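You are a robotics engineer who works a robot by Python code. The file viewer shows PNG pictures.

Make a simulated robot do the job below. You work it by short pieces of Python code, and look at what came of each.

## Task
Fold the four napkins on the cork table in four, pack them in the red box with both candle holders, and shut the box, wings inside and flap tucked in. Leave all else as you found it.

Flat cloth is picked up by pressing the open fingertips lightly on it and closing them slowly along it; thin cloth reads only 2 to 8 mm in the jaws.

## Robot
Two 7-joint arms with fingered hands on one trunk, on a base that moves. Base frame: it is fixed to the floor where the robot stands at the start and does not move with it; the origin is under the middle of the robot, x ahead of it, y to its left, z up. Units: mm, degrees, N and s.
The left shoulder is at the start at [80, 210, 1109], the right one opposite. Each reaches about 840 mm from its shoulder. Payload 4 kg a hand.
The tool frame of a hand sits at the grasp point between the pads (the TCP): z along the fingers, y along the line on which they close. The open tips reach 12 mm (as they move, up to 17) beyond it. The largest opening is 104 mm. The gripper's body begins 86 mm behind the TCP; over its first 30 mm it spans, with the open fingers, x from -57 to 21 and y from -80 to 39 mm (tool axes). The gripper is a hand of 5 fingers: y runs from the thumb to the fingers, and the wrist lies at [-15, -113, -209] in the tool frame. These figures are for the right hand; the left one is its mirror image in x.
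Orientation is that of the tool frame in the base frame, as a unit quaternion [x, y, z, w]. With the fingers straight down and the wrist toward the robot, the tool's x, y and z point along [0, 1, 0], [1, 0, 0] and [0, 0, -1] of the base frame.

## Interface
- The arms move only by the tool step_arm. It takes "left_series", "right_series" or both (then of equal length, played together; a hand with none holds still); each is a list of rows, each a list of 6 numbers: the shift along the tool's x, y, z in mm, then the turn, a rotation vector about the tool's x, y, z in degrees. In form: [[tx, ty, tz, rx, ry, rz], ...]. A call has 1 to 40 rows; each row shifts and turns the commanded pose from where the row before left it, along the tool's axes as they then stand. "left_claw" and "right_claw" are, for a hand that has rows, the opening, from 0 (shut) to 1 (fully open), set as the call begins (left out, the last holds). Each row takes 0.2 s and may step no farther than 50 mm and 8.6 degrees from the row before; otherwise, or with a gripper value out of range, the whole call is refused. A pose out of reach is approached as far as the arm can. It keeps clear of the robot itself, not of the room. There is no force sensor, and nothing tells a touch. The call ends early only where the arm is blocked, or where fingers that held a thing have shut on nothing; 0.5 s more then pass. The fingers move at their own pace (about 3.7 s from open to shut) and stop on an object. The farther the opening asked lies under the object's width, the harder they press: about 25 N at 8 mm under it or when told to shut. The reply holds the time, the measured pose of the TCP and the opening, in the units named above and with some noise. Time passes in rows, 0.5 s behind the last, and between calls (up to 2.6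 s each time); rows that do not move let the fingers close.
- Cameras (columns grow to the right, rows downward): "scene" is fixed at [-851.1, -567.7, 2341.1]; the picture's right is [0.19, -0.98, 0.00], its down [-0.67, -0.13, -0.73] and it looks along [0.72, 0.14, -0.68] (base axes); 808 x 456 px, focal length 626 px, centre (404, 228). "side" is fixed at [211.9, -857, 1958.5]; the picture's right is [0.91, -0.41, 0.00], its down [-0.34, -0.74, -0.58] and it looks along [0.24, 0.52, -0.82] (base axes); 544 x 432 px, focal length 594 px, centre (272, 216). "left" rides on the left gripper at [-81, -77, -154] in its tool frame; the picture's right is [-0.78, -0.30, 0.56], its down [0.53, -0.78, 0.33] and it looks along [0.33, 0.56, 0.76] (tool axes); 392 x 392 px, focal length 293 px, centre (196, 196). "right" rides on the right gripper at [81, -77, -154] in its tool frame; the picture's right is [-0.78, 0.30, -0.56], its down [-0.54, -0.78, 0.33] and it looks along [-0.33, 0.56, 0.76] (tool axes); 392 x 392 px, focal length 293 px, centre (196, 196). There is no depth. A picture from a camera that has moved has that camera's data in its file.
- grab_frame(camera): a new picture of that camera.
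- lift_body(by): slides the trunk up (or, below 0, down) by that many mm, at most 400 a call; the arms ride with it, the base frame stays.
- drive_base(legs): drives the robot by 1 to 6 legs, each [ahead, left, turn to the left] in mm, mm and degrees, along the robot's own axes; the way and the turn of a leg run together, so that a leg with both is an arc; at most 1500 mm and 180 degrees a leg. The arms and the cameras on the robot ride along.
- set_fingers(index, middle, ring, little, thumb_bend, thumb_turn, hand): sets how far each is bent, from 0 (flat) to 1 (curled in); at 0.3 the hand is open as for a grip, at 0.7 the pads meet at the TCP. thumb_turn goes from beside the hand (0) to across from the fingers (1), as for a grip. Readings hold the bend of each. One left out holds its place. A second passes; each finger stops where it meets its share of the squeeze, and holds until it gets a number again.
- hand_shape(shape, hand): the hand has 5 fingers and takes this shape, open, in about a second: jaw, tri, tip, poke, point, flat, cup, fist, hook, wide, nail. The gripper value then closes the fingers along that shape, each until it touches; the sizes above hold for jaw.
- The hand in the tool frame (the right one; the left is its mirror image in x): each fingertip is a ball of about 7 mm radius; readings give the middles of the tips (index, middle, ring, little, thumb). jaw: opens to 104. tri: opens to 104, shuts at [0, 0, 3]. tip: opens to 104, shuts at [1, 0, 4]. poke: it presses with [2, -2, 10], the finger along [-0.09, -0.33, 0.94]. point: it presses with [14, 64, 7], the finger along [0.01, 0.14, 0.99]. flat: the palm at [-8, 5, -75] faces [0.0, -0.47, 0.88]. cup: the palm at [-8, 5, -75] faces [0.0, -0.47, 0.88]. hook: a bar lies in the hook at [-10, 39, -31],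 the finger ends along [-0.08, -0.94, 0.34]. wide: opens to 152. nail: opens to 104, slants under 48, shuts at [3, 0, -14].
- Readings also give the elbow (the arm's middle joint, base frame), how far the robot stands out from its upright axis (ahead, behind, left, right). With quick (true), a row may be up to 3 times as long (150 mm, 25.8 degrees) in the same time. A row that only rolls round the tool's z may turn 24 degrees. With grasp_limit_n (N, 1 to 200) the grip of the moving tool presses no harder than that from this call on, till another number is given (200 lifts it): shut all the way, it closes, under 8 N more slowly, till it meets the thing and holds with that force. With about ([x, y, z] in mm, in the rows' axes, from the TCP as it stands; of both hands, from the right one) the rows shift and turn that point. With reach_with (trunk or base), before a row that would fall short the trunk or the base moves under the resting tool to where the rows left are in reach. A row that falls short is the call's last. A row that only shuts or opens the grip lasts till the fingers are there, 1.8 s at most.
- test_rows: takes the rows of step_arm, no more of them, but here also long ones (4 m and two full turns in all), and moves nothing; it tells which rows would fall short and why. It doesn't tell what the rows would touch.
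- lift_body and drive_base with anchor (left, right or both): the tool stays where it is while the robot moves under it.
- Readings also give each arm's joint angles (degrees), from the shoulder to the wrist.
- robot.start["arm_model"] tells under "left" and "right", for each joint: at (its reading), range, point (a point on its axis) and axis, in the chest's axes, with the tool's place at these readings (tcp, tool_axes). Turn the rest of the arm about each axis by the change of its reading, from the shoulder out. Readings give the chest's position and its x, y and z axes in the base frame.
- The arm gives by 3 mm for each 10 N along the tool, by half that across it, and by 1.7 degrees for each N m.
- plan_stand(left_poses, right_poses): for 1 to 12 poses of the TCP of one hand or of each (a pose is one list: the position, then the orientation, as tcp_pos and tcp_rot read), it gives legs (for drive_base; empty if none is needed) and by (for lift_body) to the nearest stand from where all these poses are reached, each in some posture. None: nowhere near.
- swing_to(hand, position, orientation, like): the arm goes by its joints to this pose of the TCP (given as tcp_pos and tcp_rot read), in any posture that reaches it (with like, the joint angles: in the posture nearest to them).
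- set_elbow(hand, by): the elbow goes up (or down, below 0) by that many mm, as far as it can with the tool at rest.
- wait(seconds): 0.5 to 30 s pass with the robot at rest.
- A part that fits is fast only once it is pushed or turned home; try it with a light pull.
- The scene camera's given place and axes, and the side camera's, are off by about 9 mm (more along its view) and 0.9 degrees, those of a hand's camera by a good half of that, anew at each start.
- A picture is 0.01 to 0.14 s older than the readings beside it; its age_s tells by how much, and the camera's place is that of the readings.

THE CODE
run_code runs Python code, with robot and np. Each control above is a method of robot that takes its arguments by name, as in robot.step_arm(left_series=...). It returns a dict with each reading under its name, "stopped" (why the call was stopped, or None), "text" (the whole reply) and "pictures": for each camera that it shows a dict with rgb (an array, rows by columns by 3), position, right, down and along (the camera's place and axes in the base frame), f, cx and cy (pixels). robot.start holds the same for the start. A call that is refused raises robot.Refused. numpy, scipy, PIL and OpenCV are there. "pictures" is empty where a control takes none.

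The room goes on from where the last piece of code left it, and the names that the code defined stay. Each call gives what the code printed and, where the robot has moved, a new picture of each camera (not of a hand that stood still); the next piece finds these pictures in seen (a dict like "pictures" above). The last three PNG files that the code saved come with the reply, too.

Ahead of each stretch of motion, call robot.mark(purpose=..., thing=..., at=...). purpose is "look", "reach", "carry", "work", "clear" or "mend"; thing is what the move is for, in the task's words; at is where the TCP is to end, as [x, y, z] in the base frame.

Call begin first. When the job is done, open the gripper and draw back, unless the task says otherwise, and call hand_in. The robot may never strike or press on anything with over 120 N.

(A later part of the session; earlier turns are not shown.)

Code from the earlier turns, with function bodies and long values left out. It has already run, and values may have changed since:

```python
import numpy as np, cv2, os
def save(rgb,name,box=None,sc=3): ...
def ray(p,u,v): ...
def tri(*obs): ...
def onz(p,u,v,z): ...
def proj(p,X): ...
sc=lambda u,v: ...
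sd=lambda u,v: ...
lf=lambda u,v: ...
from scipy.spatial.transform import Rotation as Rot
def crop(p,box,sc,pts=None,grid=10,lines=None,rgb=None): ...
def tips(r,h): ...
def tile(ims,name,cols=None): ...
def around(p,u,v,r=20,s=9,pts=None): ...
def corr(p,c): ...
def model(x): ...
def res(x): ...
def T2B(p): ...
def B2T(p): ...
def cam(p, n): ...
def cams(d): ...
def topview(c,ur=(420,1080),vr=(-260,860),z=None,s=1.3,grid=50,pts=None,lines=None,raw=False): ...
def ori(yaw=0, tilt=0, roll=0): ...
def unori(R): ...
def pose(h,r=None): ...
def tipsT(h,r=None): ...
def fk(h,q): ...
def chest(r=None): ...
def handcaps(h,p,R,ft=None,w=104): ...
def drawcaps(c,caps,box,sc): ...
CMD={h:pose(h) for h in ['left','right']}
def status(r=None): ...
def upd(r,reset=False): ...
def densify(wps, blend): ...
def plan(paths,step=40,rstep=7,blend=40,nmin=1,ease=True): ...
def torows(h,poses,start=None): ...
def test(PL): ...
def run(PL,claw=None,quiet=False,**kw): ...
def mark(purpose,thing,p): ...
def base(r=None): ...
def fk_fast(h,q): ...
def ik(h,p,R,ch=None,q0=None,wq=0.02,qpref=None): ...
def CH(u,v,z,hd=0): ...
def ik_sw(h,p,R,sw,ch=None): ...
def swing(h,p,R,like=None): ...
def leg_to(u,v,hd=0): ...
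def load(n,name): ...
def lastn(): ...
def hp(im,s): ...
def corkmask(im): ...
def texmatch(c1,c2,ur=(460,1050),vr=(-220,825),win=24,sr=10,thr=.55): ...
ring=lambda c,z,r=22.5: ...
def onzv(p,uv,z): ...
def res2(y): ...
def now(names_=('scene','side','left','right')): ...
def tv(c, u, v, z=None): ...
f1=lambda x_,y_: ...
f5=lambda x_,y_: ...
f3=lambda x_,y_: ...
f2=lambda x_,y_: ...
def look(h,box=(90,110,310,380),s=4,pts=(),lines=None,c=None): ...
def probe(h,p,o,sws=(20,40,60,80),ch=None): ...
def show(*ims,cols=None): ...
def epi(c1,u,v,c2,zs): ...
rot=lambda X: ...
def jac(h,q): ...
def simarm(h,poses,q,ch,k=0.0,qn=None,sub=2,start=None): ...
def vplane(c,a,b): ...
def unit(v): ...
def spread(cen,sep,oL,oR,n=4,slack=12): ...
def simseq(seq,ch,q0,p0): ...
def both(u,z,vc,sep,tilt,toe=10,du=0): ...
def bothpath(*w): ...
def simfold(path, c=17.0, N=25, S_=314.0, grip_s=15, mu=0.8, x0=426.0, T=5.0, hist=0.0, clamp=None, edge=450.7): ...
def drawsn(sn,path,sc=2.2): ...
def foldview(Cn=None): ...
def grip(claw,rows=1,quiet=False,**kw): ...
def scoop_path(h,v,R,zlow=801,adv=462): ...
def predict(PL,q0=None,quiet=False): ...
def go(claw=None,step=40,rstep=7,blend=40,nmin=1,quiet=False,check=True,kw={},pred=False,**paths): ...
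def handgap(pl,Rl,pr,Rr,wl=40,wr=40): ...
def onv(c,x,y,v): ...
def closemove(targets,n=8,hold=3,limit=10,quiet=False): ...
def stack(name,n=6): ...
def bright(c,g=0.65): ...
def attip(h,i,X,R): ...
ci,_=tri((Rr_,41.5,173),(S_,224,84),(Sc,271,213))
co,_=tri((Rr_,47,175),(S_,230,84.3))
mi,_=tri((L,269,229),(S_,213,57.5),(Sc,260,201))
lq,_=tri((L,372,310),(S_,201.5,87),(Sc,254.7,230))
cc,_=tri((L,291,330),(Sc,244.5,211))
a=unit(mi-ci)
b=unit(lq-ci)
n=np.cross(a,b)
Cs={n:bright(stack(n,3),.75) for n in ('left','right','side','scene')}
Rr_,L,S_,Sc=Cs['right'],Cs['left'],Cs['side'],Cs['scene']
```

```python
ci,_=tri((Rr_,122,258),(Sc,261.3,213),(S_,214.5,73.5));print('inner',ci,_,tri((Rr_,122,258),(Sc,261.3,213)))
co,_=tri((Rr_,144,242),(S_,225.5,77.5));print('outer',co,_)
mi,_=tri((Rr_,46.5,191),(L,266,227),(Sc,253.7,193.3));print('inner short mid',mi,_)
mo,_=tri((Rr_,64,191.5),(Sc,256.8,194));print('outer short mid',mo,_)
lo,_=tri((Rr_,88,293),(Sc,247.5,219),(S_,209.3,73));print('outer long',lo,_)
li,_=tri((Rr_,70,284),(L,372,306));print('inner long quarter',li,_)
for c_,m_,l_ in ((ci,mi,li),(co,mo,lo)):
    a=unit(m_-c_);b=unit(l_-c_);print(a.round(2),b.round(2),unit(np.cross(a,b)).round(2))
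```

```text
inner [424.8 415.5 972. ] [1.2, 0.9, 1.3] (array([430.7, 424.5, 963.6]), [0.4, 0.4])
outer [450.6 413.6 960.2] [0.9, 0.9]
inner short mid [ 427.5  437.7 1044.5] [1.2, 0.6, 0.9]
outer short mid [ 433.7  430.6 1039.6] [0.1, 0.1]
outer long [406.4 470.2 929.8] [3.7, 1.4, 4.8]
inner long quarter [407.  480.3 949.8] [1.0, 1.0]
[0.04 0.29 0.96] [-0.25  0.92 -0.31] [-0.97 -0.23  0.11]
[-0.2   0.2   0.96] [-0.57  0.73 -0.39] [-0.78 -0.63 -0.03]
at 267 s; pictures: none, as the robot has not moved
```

```python
print('panel',tri((Rr_,92,203),(S_,229.5,54.3),(Sc,260.5,196.5)))
print('panel2',tri((Rr_,151,256),(S_,230,85.5)),tri((Rr_,143,205),(S_,254,67.7)))
Rr=ori(18,0,58);pr=np.array([433.,433,985])
print(handgap(*CMD['left'],pr,Rr,0,50))
caps=handcaps('right',pr,Rr,w=50);print([c_[1].round(0) for c_ in caps[1:8:2]],caps[14][1].round(0))
```

```text
panel (array([460.9, 451.9, 999.8]), [2.5, 1.4, 1.3])
panel2 (array([459.4, 429.7, 921.8]), [2.8, 2.8]) (array([519.1, 469.8, 936.9]), [2.3, 2.3])
(44, 3, 8)
[array([461., 450., 987.]), array([464., 441., 973.]), array([468., 430., 961.]), array([475., 408., 957.])] [402. 426. 983.]
at 267 s; pictures: none, as the robot has not moved
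```

```python
pr=np.array([425.,433,985])
go(right=[((438,388,1002),ori(15,4,58)),(pr,Rr)],claw=dict(right=.44),step=[18,12],blend=15,quiet=True)
Cn=now();im0=look('right',(90,150,290,350),4.5,c=Cn['right']);im1=crop(Cn['side'],(195,25,265,105),11,grid=5)
show(im0,im1,look('left',(200,180,392,380),4.5,c=Cn['left']),cols=2)
```

```text
at 270 s; pictures: scene, right, side, v076.png
```

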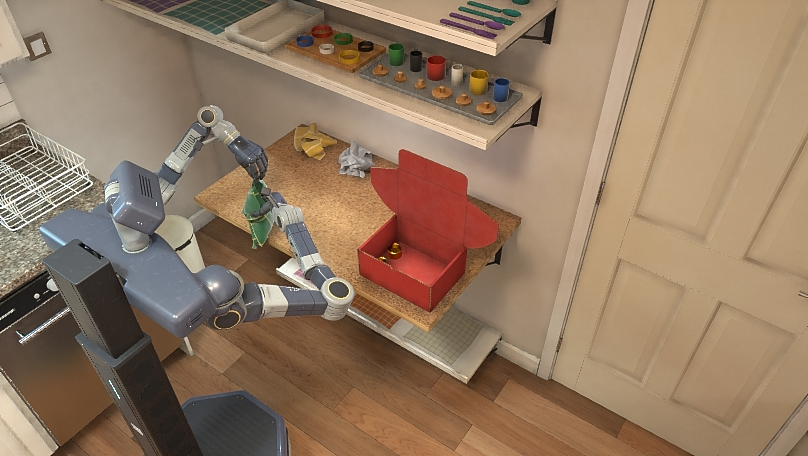

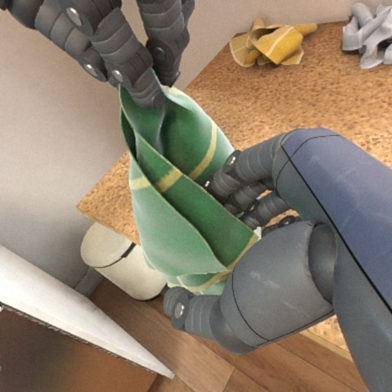

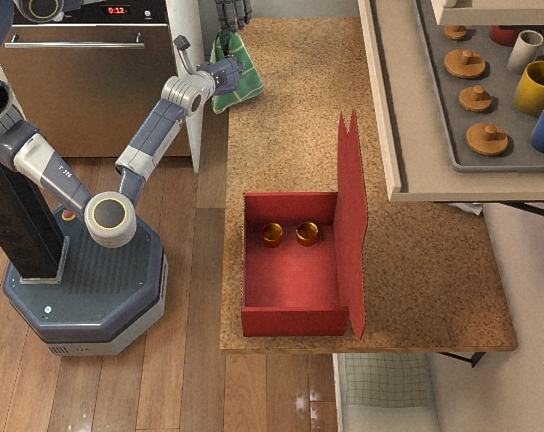

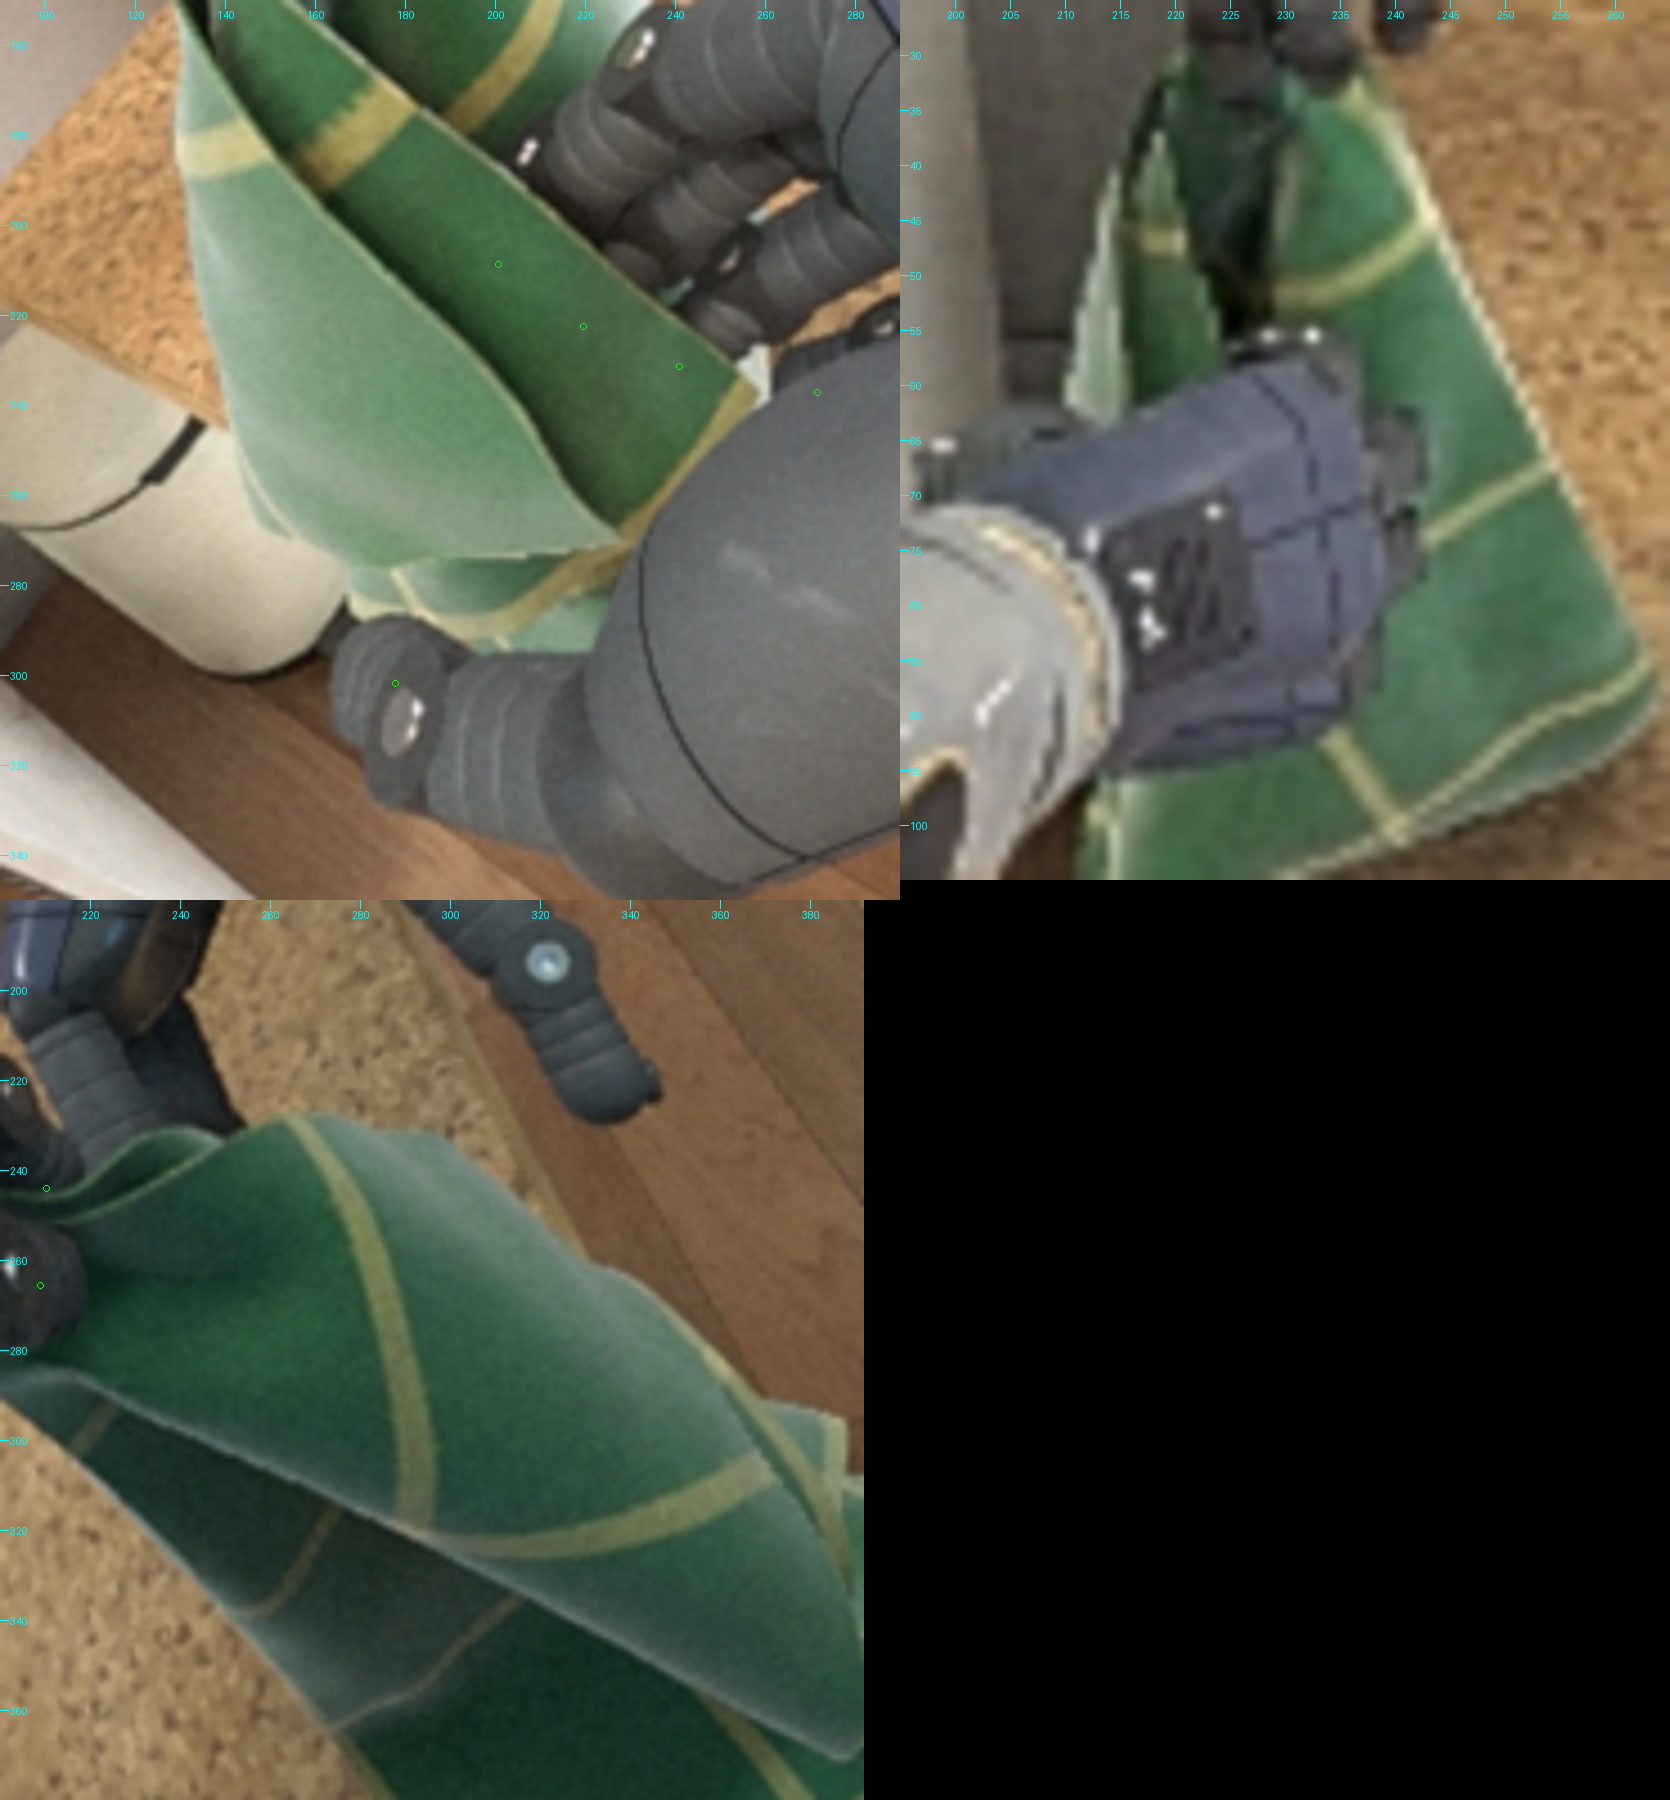

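```python
closemove({'right':((424,433,985),Rr)},n=3,hold=5)
print(tipsT('right').round(1))
def both2(u,z,vc,sep,tilt,toe=14,roll=12):
    return ((u,vc+sep/2,z),ori(-toe,tilt,-roll)),((u,vc-sep/2,z),ori(toe,tilt,roll))
for tl in (15,25,38,45):
    for toe,rl in ((14,12),(18,12),(20,0),(25,0),(14,20)):
        a,b=both2(420,1000,350,114,tl,toe,rl);print(tl,toe,rl,handgap(*a,*b,0,0),end=' | ')
    print()
Cn=now();show(look('right',(90,150,290,350),4.5,c=Cn['right']),look('left',(200,180,392,380),4.5,c=Cn['left']))
```

```text
t=273.5 stopped=None base [-72. 319.] hd 0.3 chest z 1113
  left [ 463.6  451.7 1075.1] [-87.8  12.3   5. ] w 0.0 err [ 1.6 -0.3  0.1] elb [ 254.  697. 1051.] q [  31   81  -39   69   99 -100  -50]
  right [423.5 432.8 984.7] [17.9  0.2 58. ] w 0.0 err [-0.5 -0.2 -0.3] elb [ 247.  -47. 1020.] q [ 30  73 -80  95  80 -36  62]
[[423.9 441.8 989.5]
 [425.  431.5 973.4]
 [428.2 419.2 961.7]
 [434.9 401.5 954. ]
 [414.9 433.6 982.1]]
15 14 12 (30, 17, 17) | 15 18 12 (48, 17, 17) | 15 20 0 (1, 17, 17) | 15 25 0 (26, 17, 17) | 15 14 20 (71, 17, 17) | 
25 14 12 (31, 17, 17) | 25 18 12 (52, 17, 17) | 25 20 0 (16, 17, 17) | 25 25 0 (44, 17, 17) | 25 14 20 (66, 17, 17) | 
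38 14 12 (27, 17, 17) | 38 18 12 (52, 17, 17) | 38 20 0 (31, 17, 17) | 38 25 0 (63, 17, 17) | 38 14 20 (54, 17, 17) | 
45 14 12 (23, 17, 17) | 45 18 12 (49, 17, 17) | 45 20 0 (36, 17, 17) | 45 25 0 (70, 17, 17) | 45 14 20 (44, 17, 17) |
at 274 s; pictures: scene, right, side, v077.png
```

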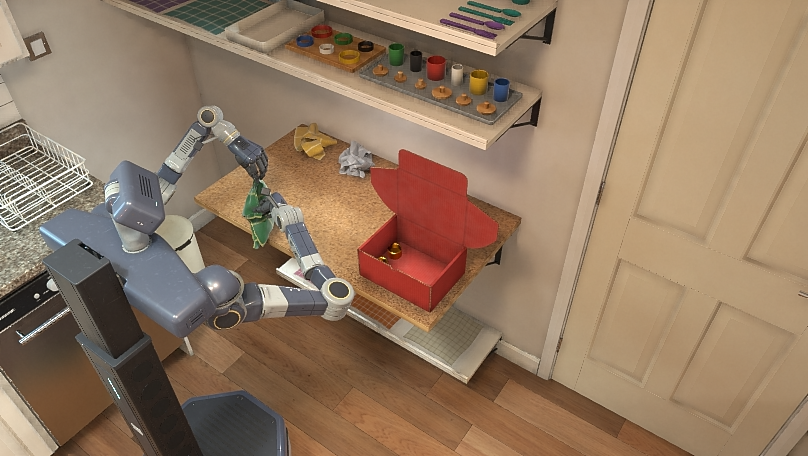

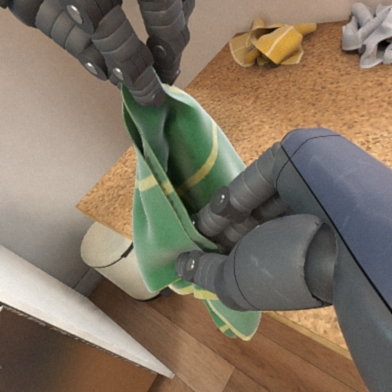

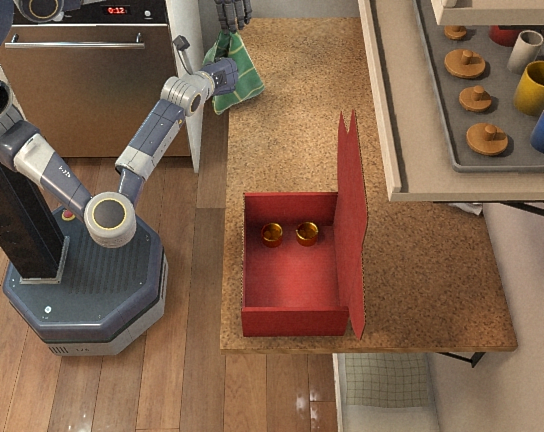

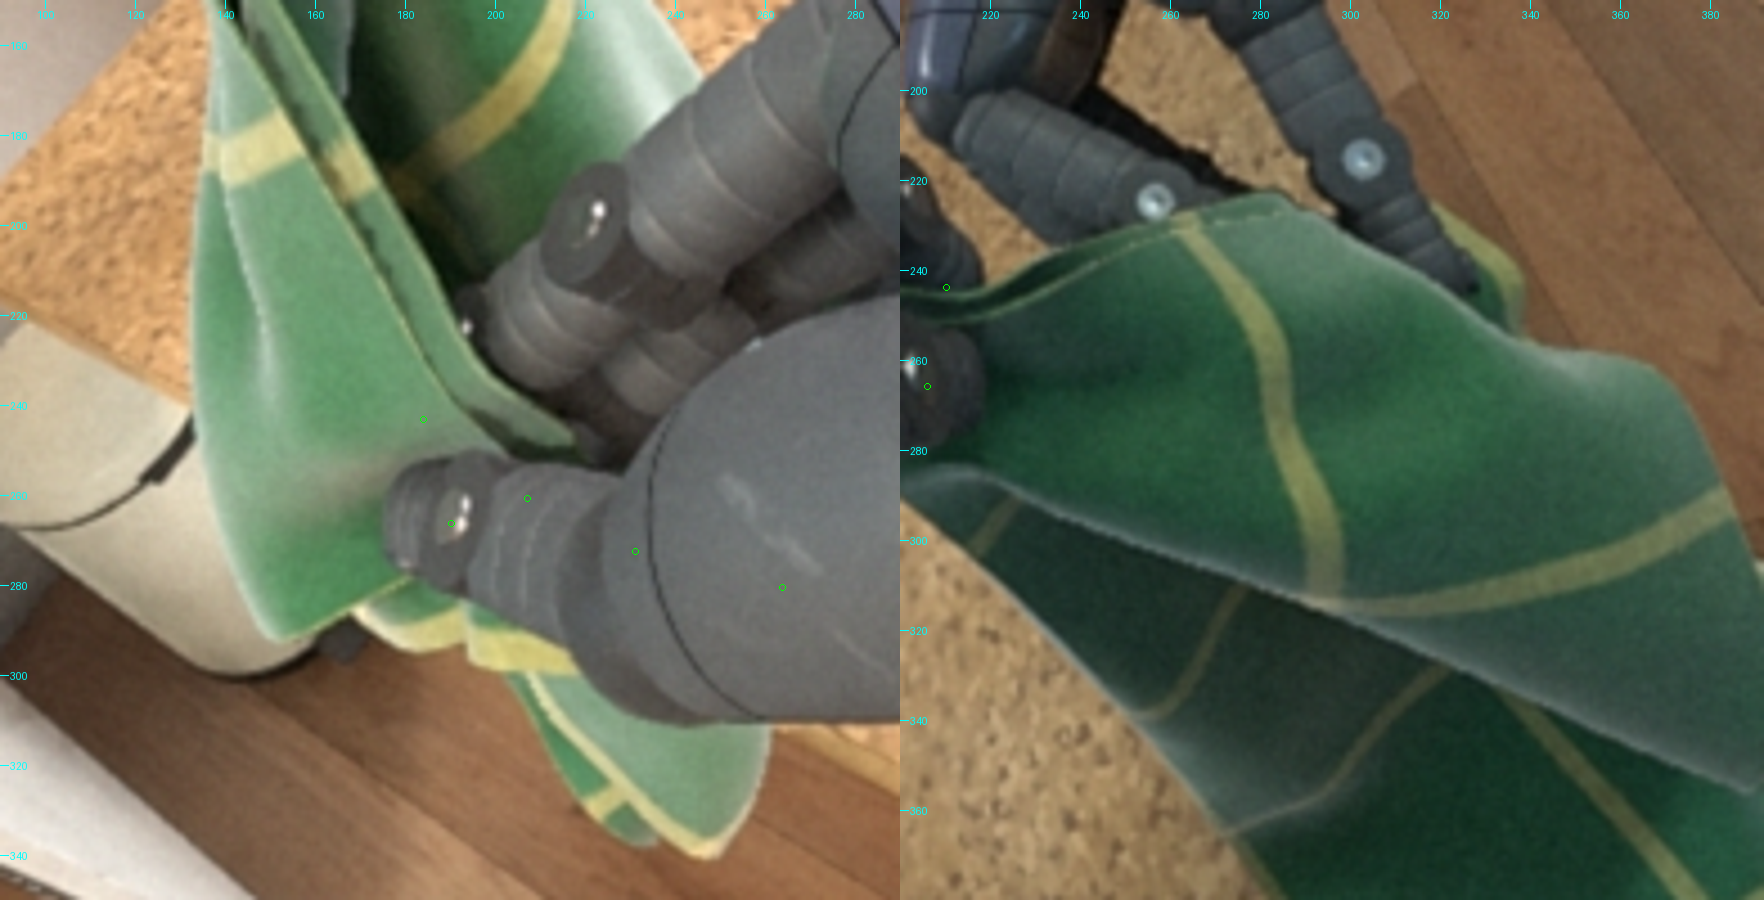

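```python
vc=380
a,b=both2(405,1105,vc,110,20,16,14)
cen0=(CMD['left'][0]+CMD['right'][0])/2;d0=CMD['left'][0]-CMD['right'][0]
from scipy.spatial.transform import Slerp
Lp=[];Rp=[]
for t in (.25,.5,.75,1):
    d=unit(unit(d0)*(1-t)+np.array([0,1,0])*t)*(np.linalg.norm(d0)*(1-t)+110*t);c_=cen0*(1-t)+np.array([405,vc,1105])*t
    Lp.append((c_+d/2,Slerp([0,1],Rot.concatenate([CMD['left'][1],a[1]]))(t)));Rp.append((c_-d/2,Slerp([0,1],Rot.concatenate([CMD['right'][1],b[1]]))(t)))
print([handgap(*x,*y,0,0) for x,y in zip(Lp,Rp)])
PL=plan(dict(left=Lp,right=Rp),20,6,30);predict(PL)
```

```text
[(51, 1, 0), (62, 1, 0), (73, 1, 1), (46, 17, 17)]
 pred left q [ 43  79 -43 118  62 -91  49] elb [ 216.  745. 1042.] counter gap 107 table/box gap 228 margins [ 63  43 104  29  65  16 123] max j6 -84 min j2 75
 pred right q [ 38 110 -68 113  68 -69  79] elb [ 225.  -71. 1211.] counter gap 863 table/box gap 148 margins [69 14 67 34 85 46 93] max j6 -37 min j2 74
at 274 s; pictures: none, as the robot has not moved
```

```python
a,b=both2(398,1085,vc,112,22,16,14)
mark('mend','green napkin',(398,vc,1085))
go(**spread((398,vc,1085),112,a[1],b[1],slack=4),step=20,rstep=6,blend=30,pred=True)
upd(robot.wait(seconds=0.5))
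Cn=now()
show(crop(Cn['side'],(150,0,290,190),4.8),crop(Cn['scene'],(210,170,350,310),6.5),look('left',(120,140,392,392),3.2,c=Cn['left']),look('right',(0,140,272,392),3.2,c=Cn['right']),cols=2)
```

```text
pred left q [ 44  73 -45 123  57 -90  49] elb [ 206.  743. 1012.] counter gap 96 table/box gap 227 margins [ 62  44 102  24  65  16 123] max j6 -83 min j2 71
 pred right q [ 38 107 -71 118  60 -70  84] elb [ 229.  -75. 1196.] counter gap 864 table/box gap 148 margins [69 17 67 29 85 45 88] max j6 -37 min j2 73
t=277.0 stopped=None base [-72. 319.] hd 0.3 chest z 1113
  left [ 399.1  433.6 1086.2] [-16.2  22.4 -14.3] w 0.0 err [ 1.1 -2.4  1.2] elb [ 202.  743. 1015.] q [ 44  74 -45 123  58 -89  49]
  right [ 396.4  325.3 1084.7] [16.2 22.2 13.7] w 0.0 err [-1.6  1.3 -0.3] elb [ 236.  -72. 1183.] q [ 36 105 -69 118  59 -73  83]
at 278 s; pictures: scene, right, left, side, v078.png
```

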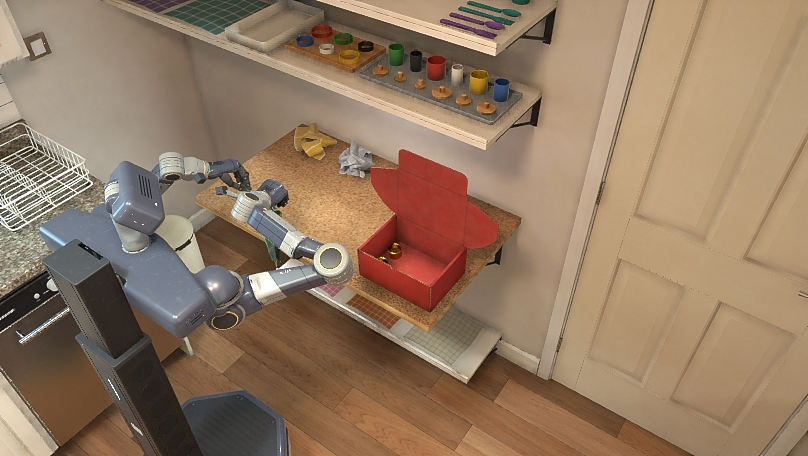

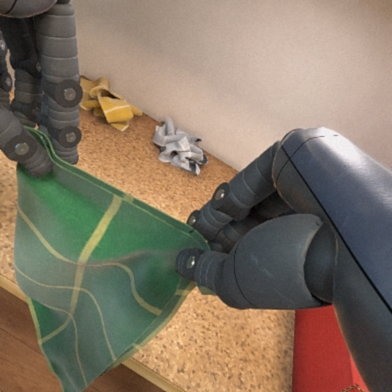

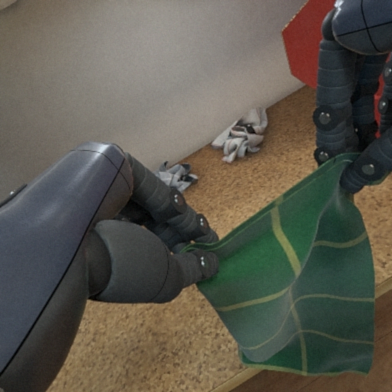

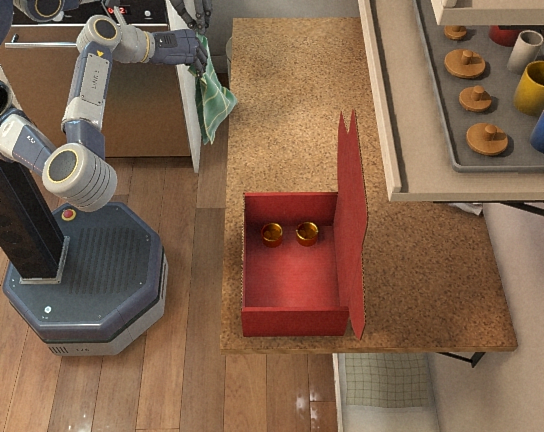

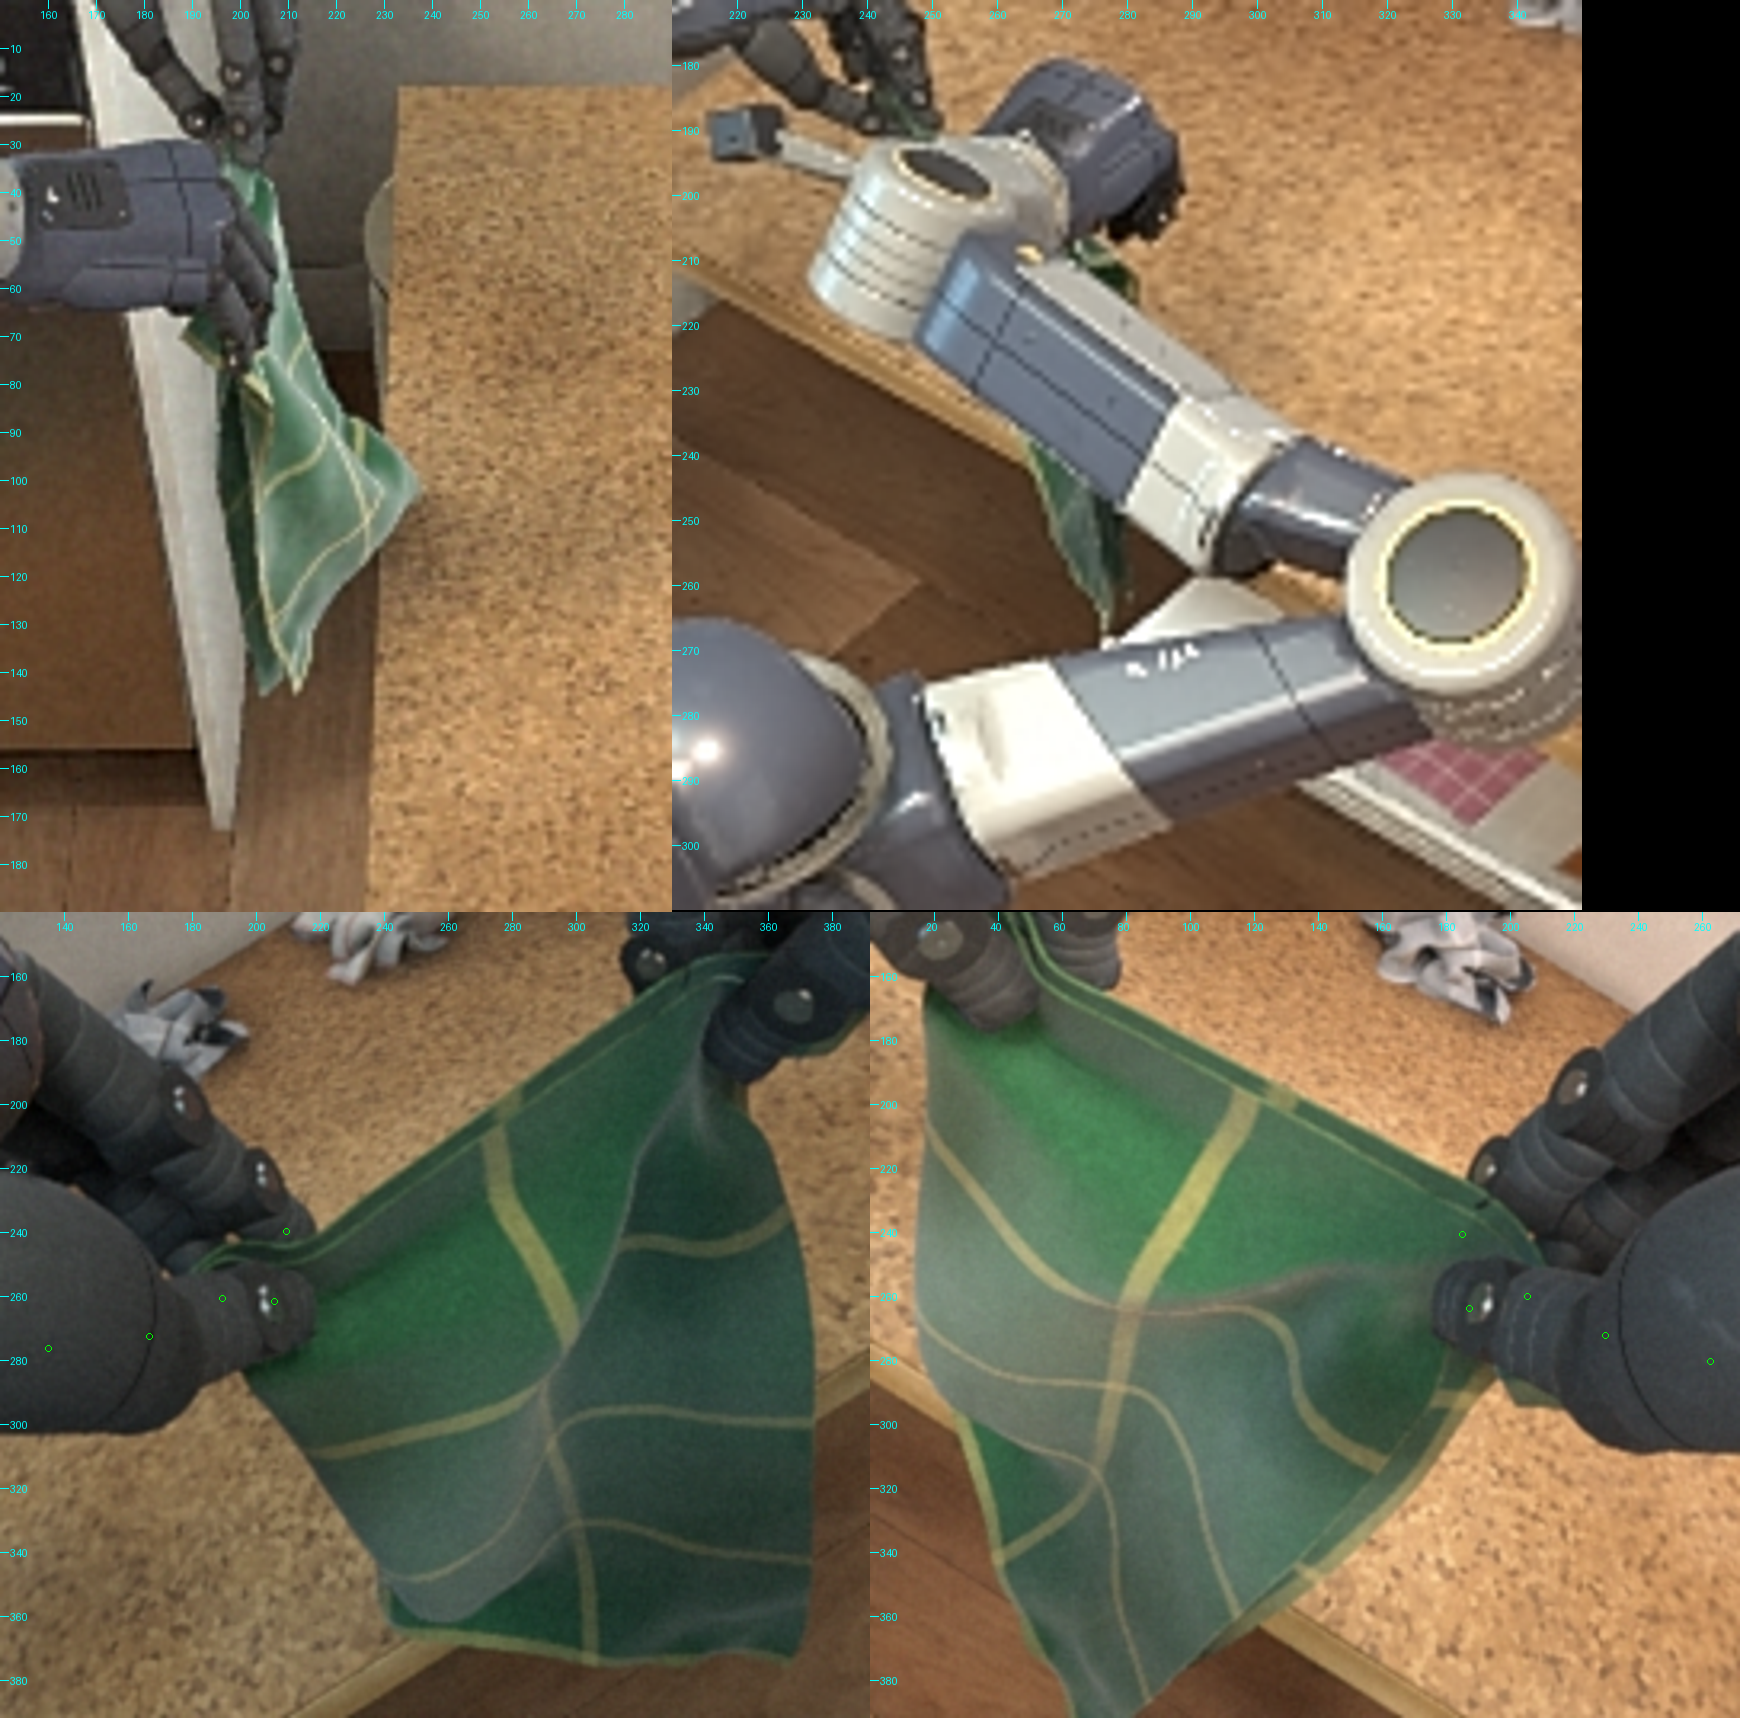

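```python
Cs={n:bright(stack(n,4),.7) for n in ('left','right','side','scene')}
Rr_,L,S_,Sc=Cs['right'],Cs['left'],Cs['side'],Cs['scene']
show(crop(L,(190,220,392,392),4.9,grid=20),crop(Rr_,(0,190,200,392),4.6,grid=20),crop(S_,(180,55,250,150),10,grid=5),cols=2)
for nm,l,r in [('c1',(298,273),(80,264)),('c2',(291,288),(78,288)),('c3',(293,305),(71,315)),('r1',(367,235),(185,292)),('r2',(374,300),(160,313)),('r3',(373,343),(114,360)),('bm',(304,374),(42,344)),('l1',(218,309),(18,210)),('l2',(240,349),(16,268))]:
    print(nm,tri((L,*l),(Rr_,*r)))
```

```text
c1 (array([ 380.6,  383.3, 1038. ]), [0.3, 0.3])
c2 (array([401. , 385.6, 986.5]), [4.9, 4.9])
c3 (array([407.8, 385.8, 941.2]), [9.9, 9.9])
r1 (array([ 396.3,  318.4, 1030.9]), [12.5, 12.5])
r2 (array([ 367.4,  337.2, 1023.8]), [24.0, 24.0])
r3 (array([390.3, 334.7, 890.6]), [16.8, 16.8])
bm (array([421.9, 411.9, 788.1]), [0.7, 0.7])
l1 (array([ 396. ,  444.9, 1029.5]), [0.4, 0.4])
l2 (array([415.9, 455.1, 926.1]), [1.9, 1.9])
at 278 s; pictures: v079.png
```

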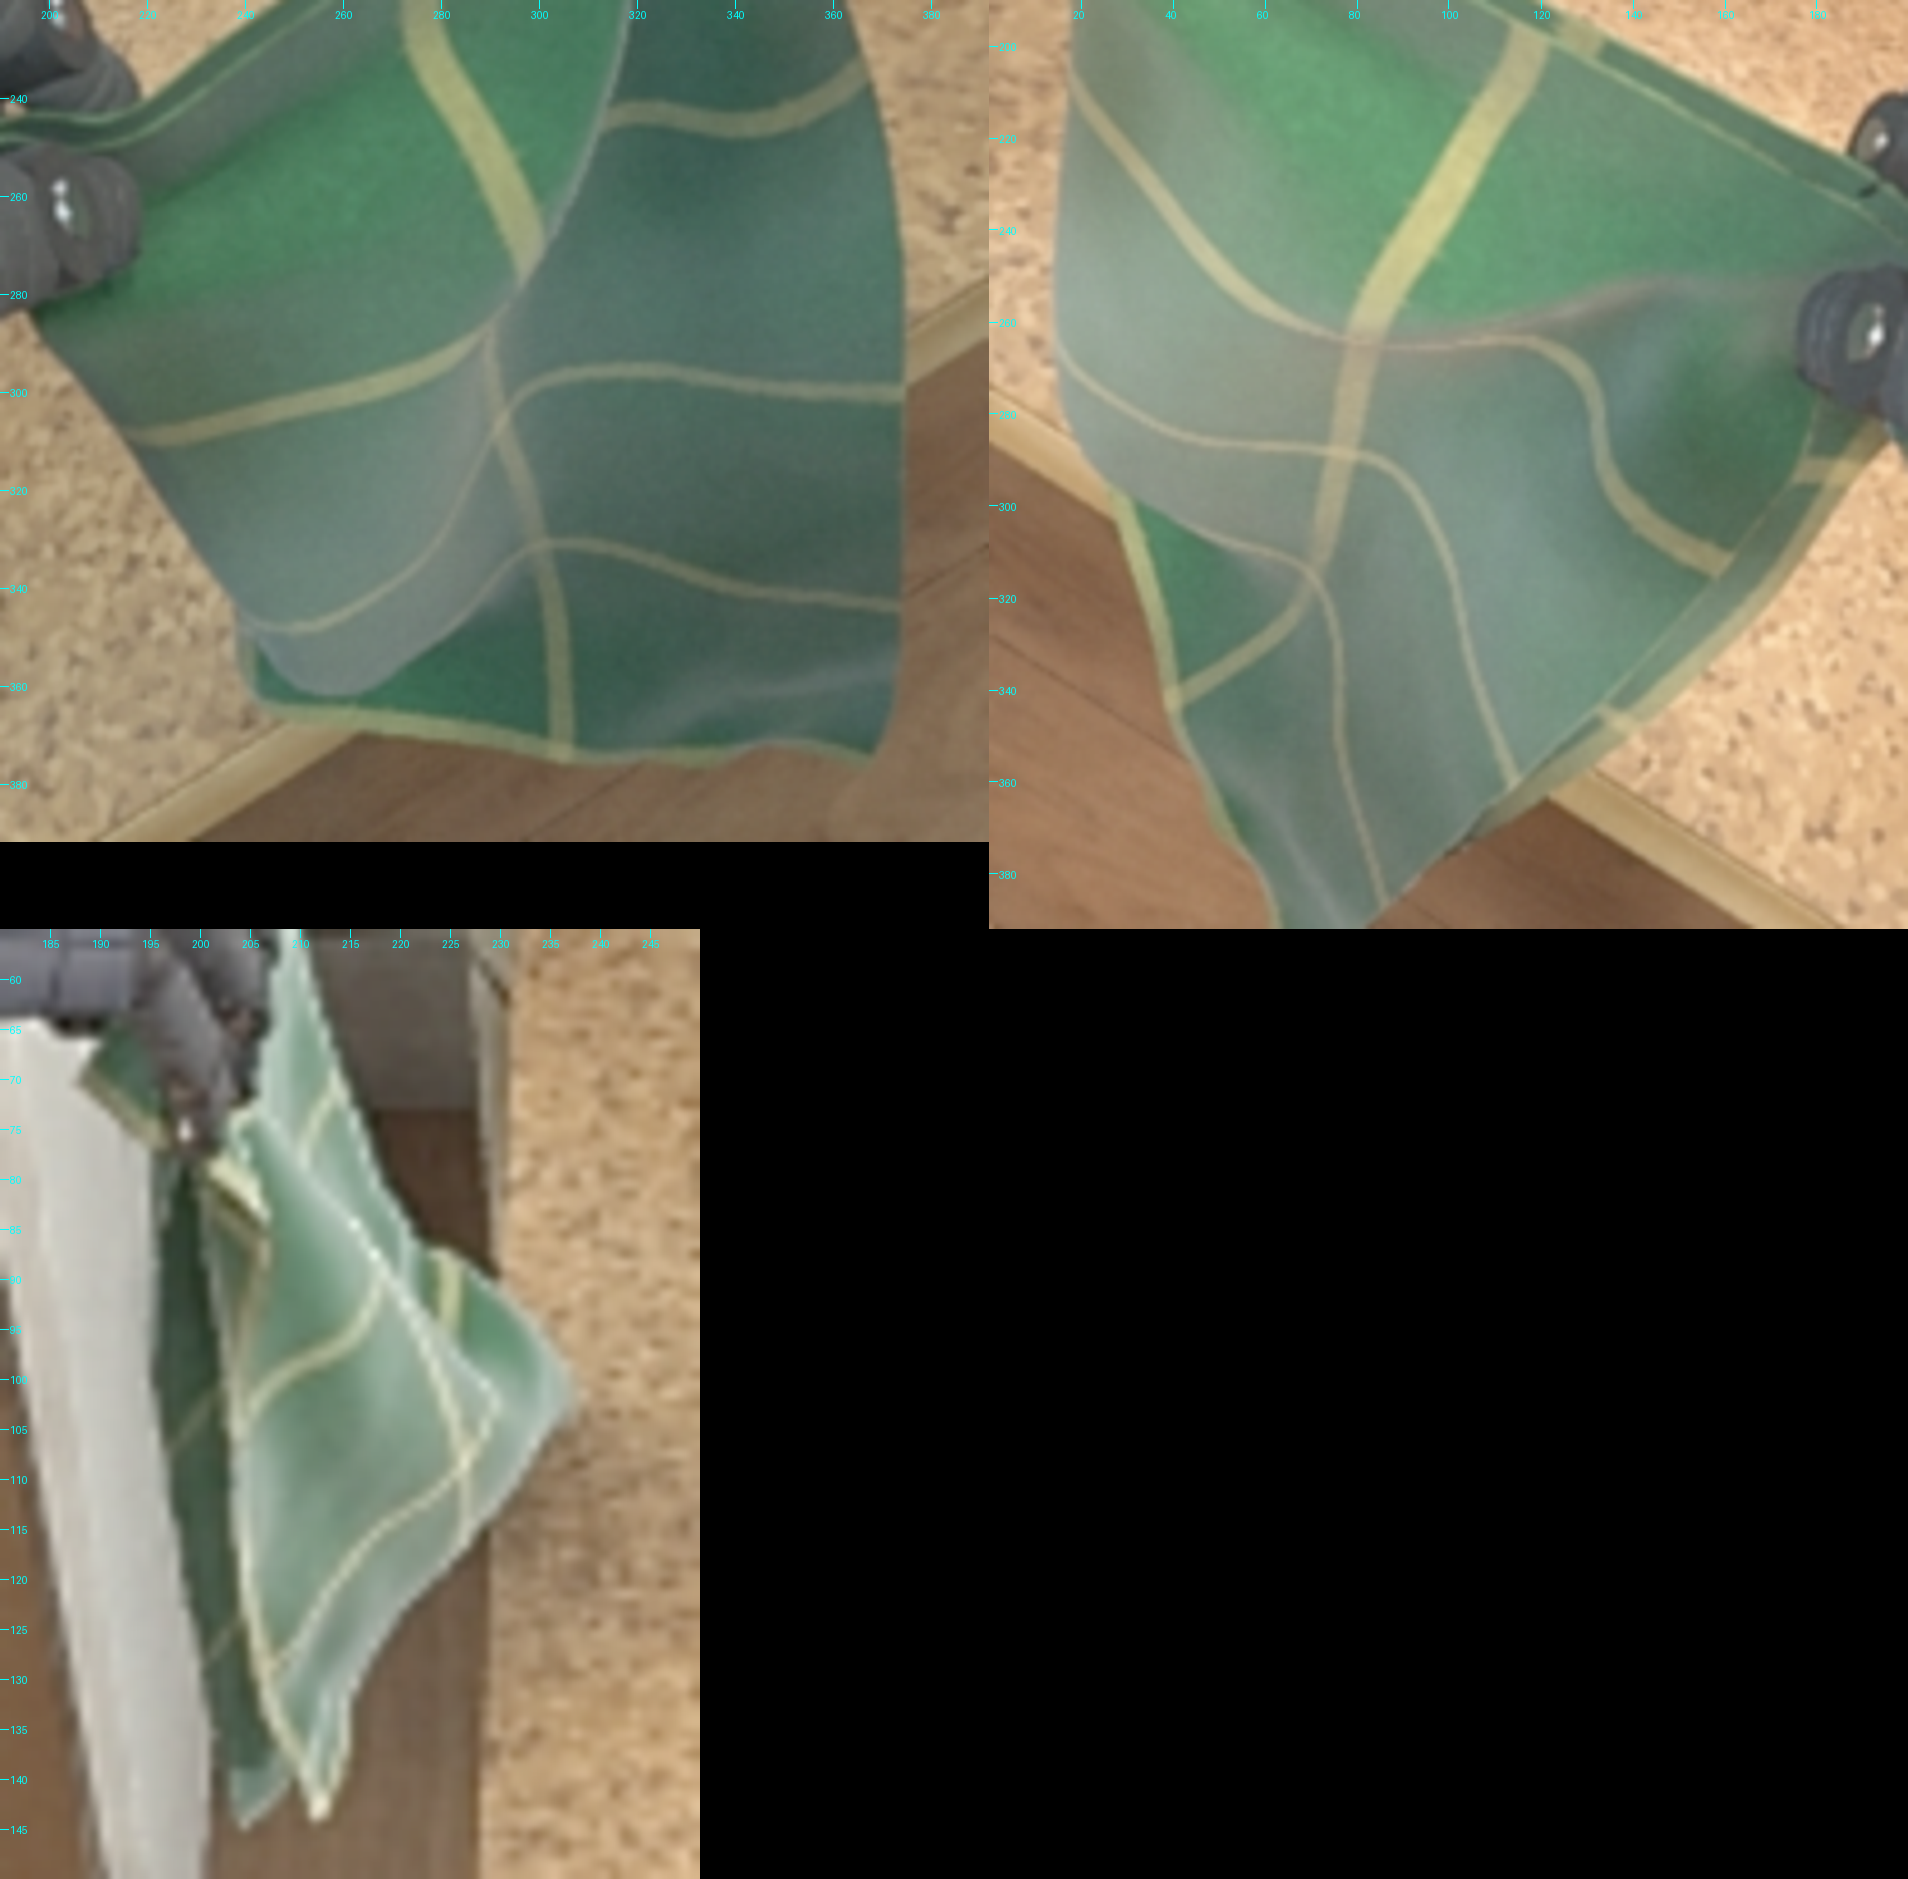

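```python
go(**bothpath(both2(385,1150,vc,107,24,16,14),both2(372,1080,vc,107,28,16,14)),step=25,blend=25,pred=True)
upd(robot.wait(seconds=0.5))
Cn=now()
show(crop(Cn['side'],(150,0,290,190),4.8),crop(Cn['scene'],(210,170,350,310),6.5),look('left',(120,140,392,392),3.2,c=bright(Cn['left'])),look('right',(0,140,272,392),3.2,c=bright(Cn['right'])),cols=2)
```

```text
pred left q [ 47  70 -47 132  52 -89  53] elb [187. 749. 995.] counter gap 89 table/box gap 244 margins [ 60  42 100  15 101  21 118] max j6 -89 min j2 70
 pred right q [ 36 105 -72 127  50 -76  93] elb [ 235.  -70. 1187.] counter gap 920 table/box gap 255 margins [70 15 75 20 98 39 79] max j6 -73 min j2 105
t=279.6 stopped=None base [-72. 319.] hd 0.3 chest z 1112
  left [ 373.5  432.4 1080.4] [-16.2  27.8 -14.2] w 0.0 err [ 1.5 -1.1  0.4] elb [186. 748. 996.] q [ 47  70 -46 132  53 -88  53]
  right [ 371.1  327.  1079.4] [16.  28.1 13.9] w 0.0 err [-0.9  0.5 -0.6] elb [ 252.  -61. 1148.] q [ 33  98 -68 127  47 -83  88]
at 280 s; pictures: scene, right, left, side, v080.png
```

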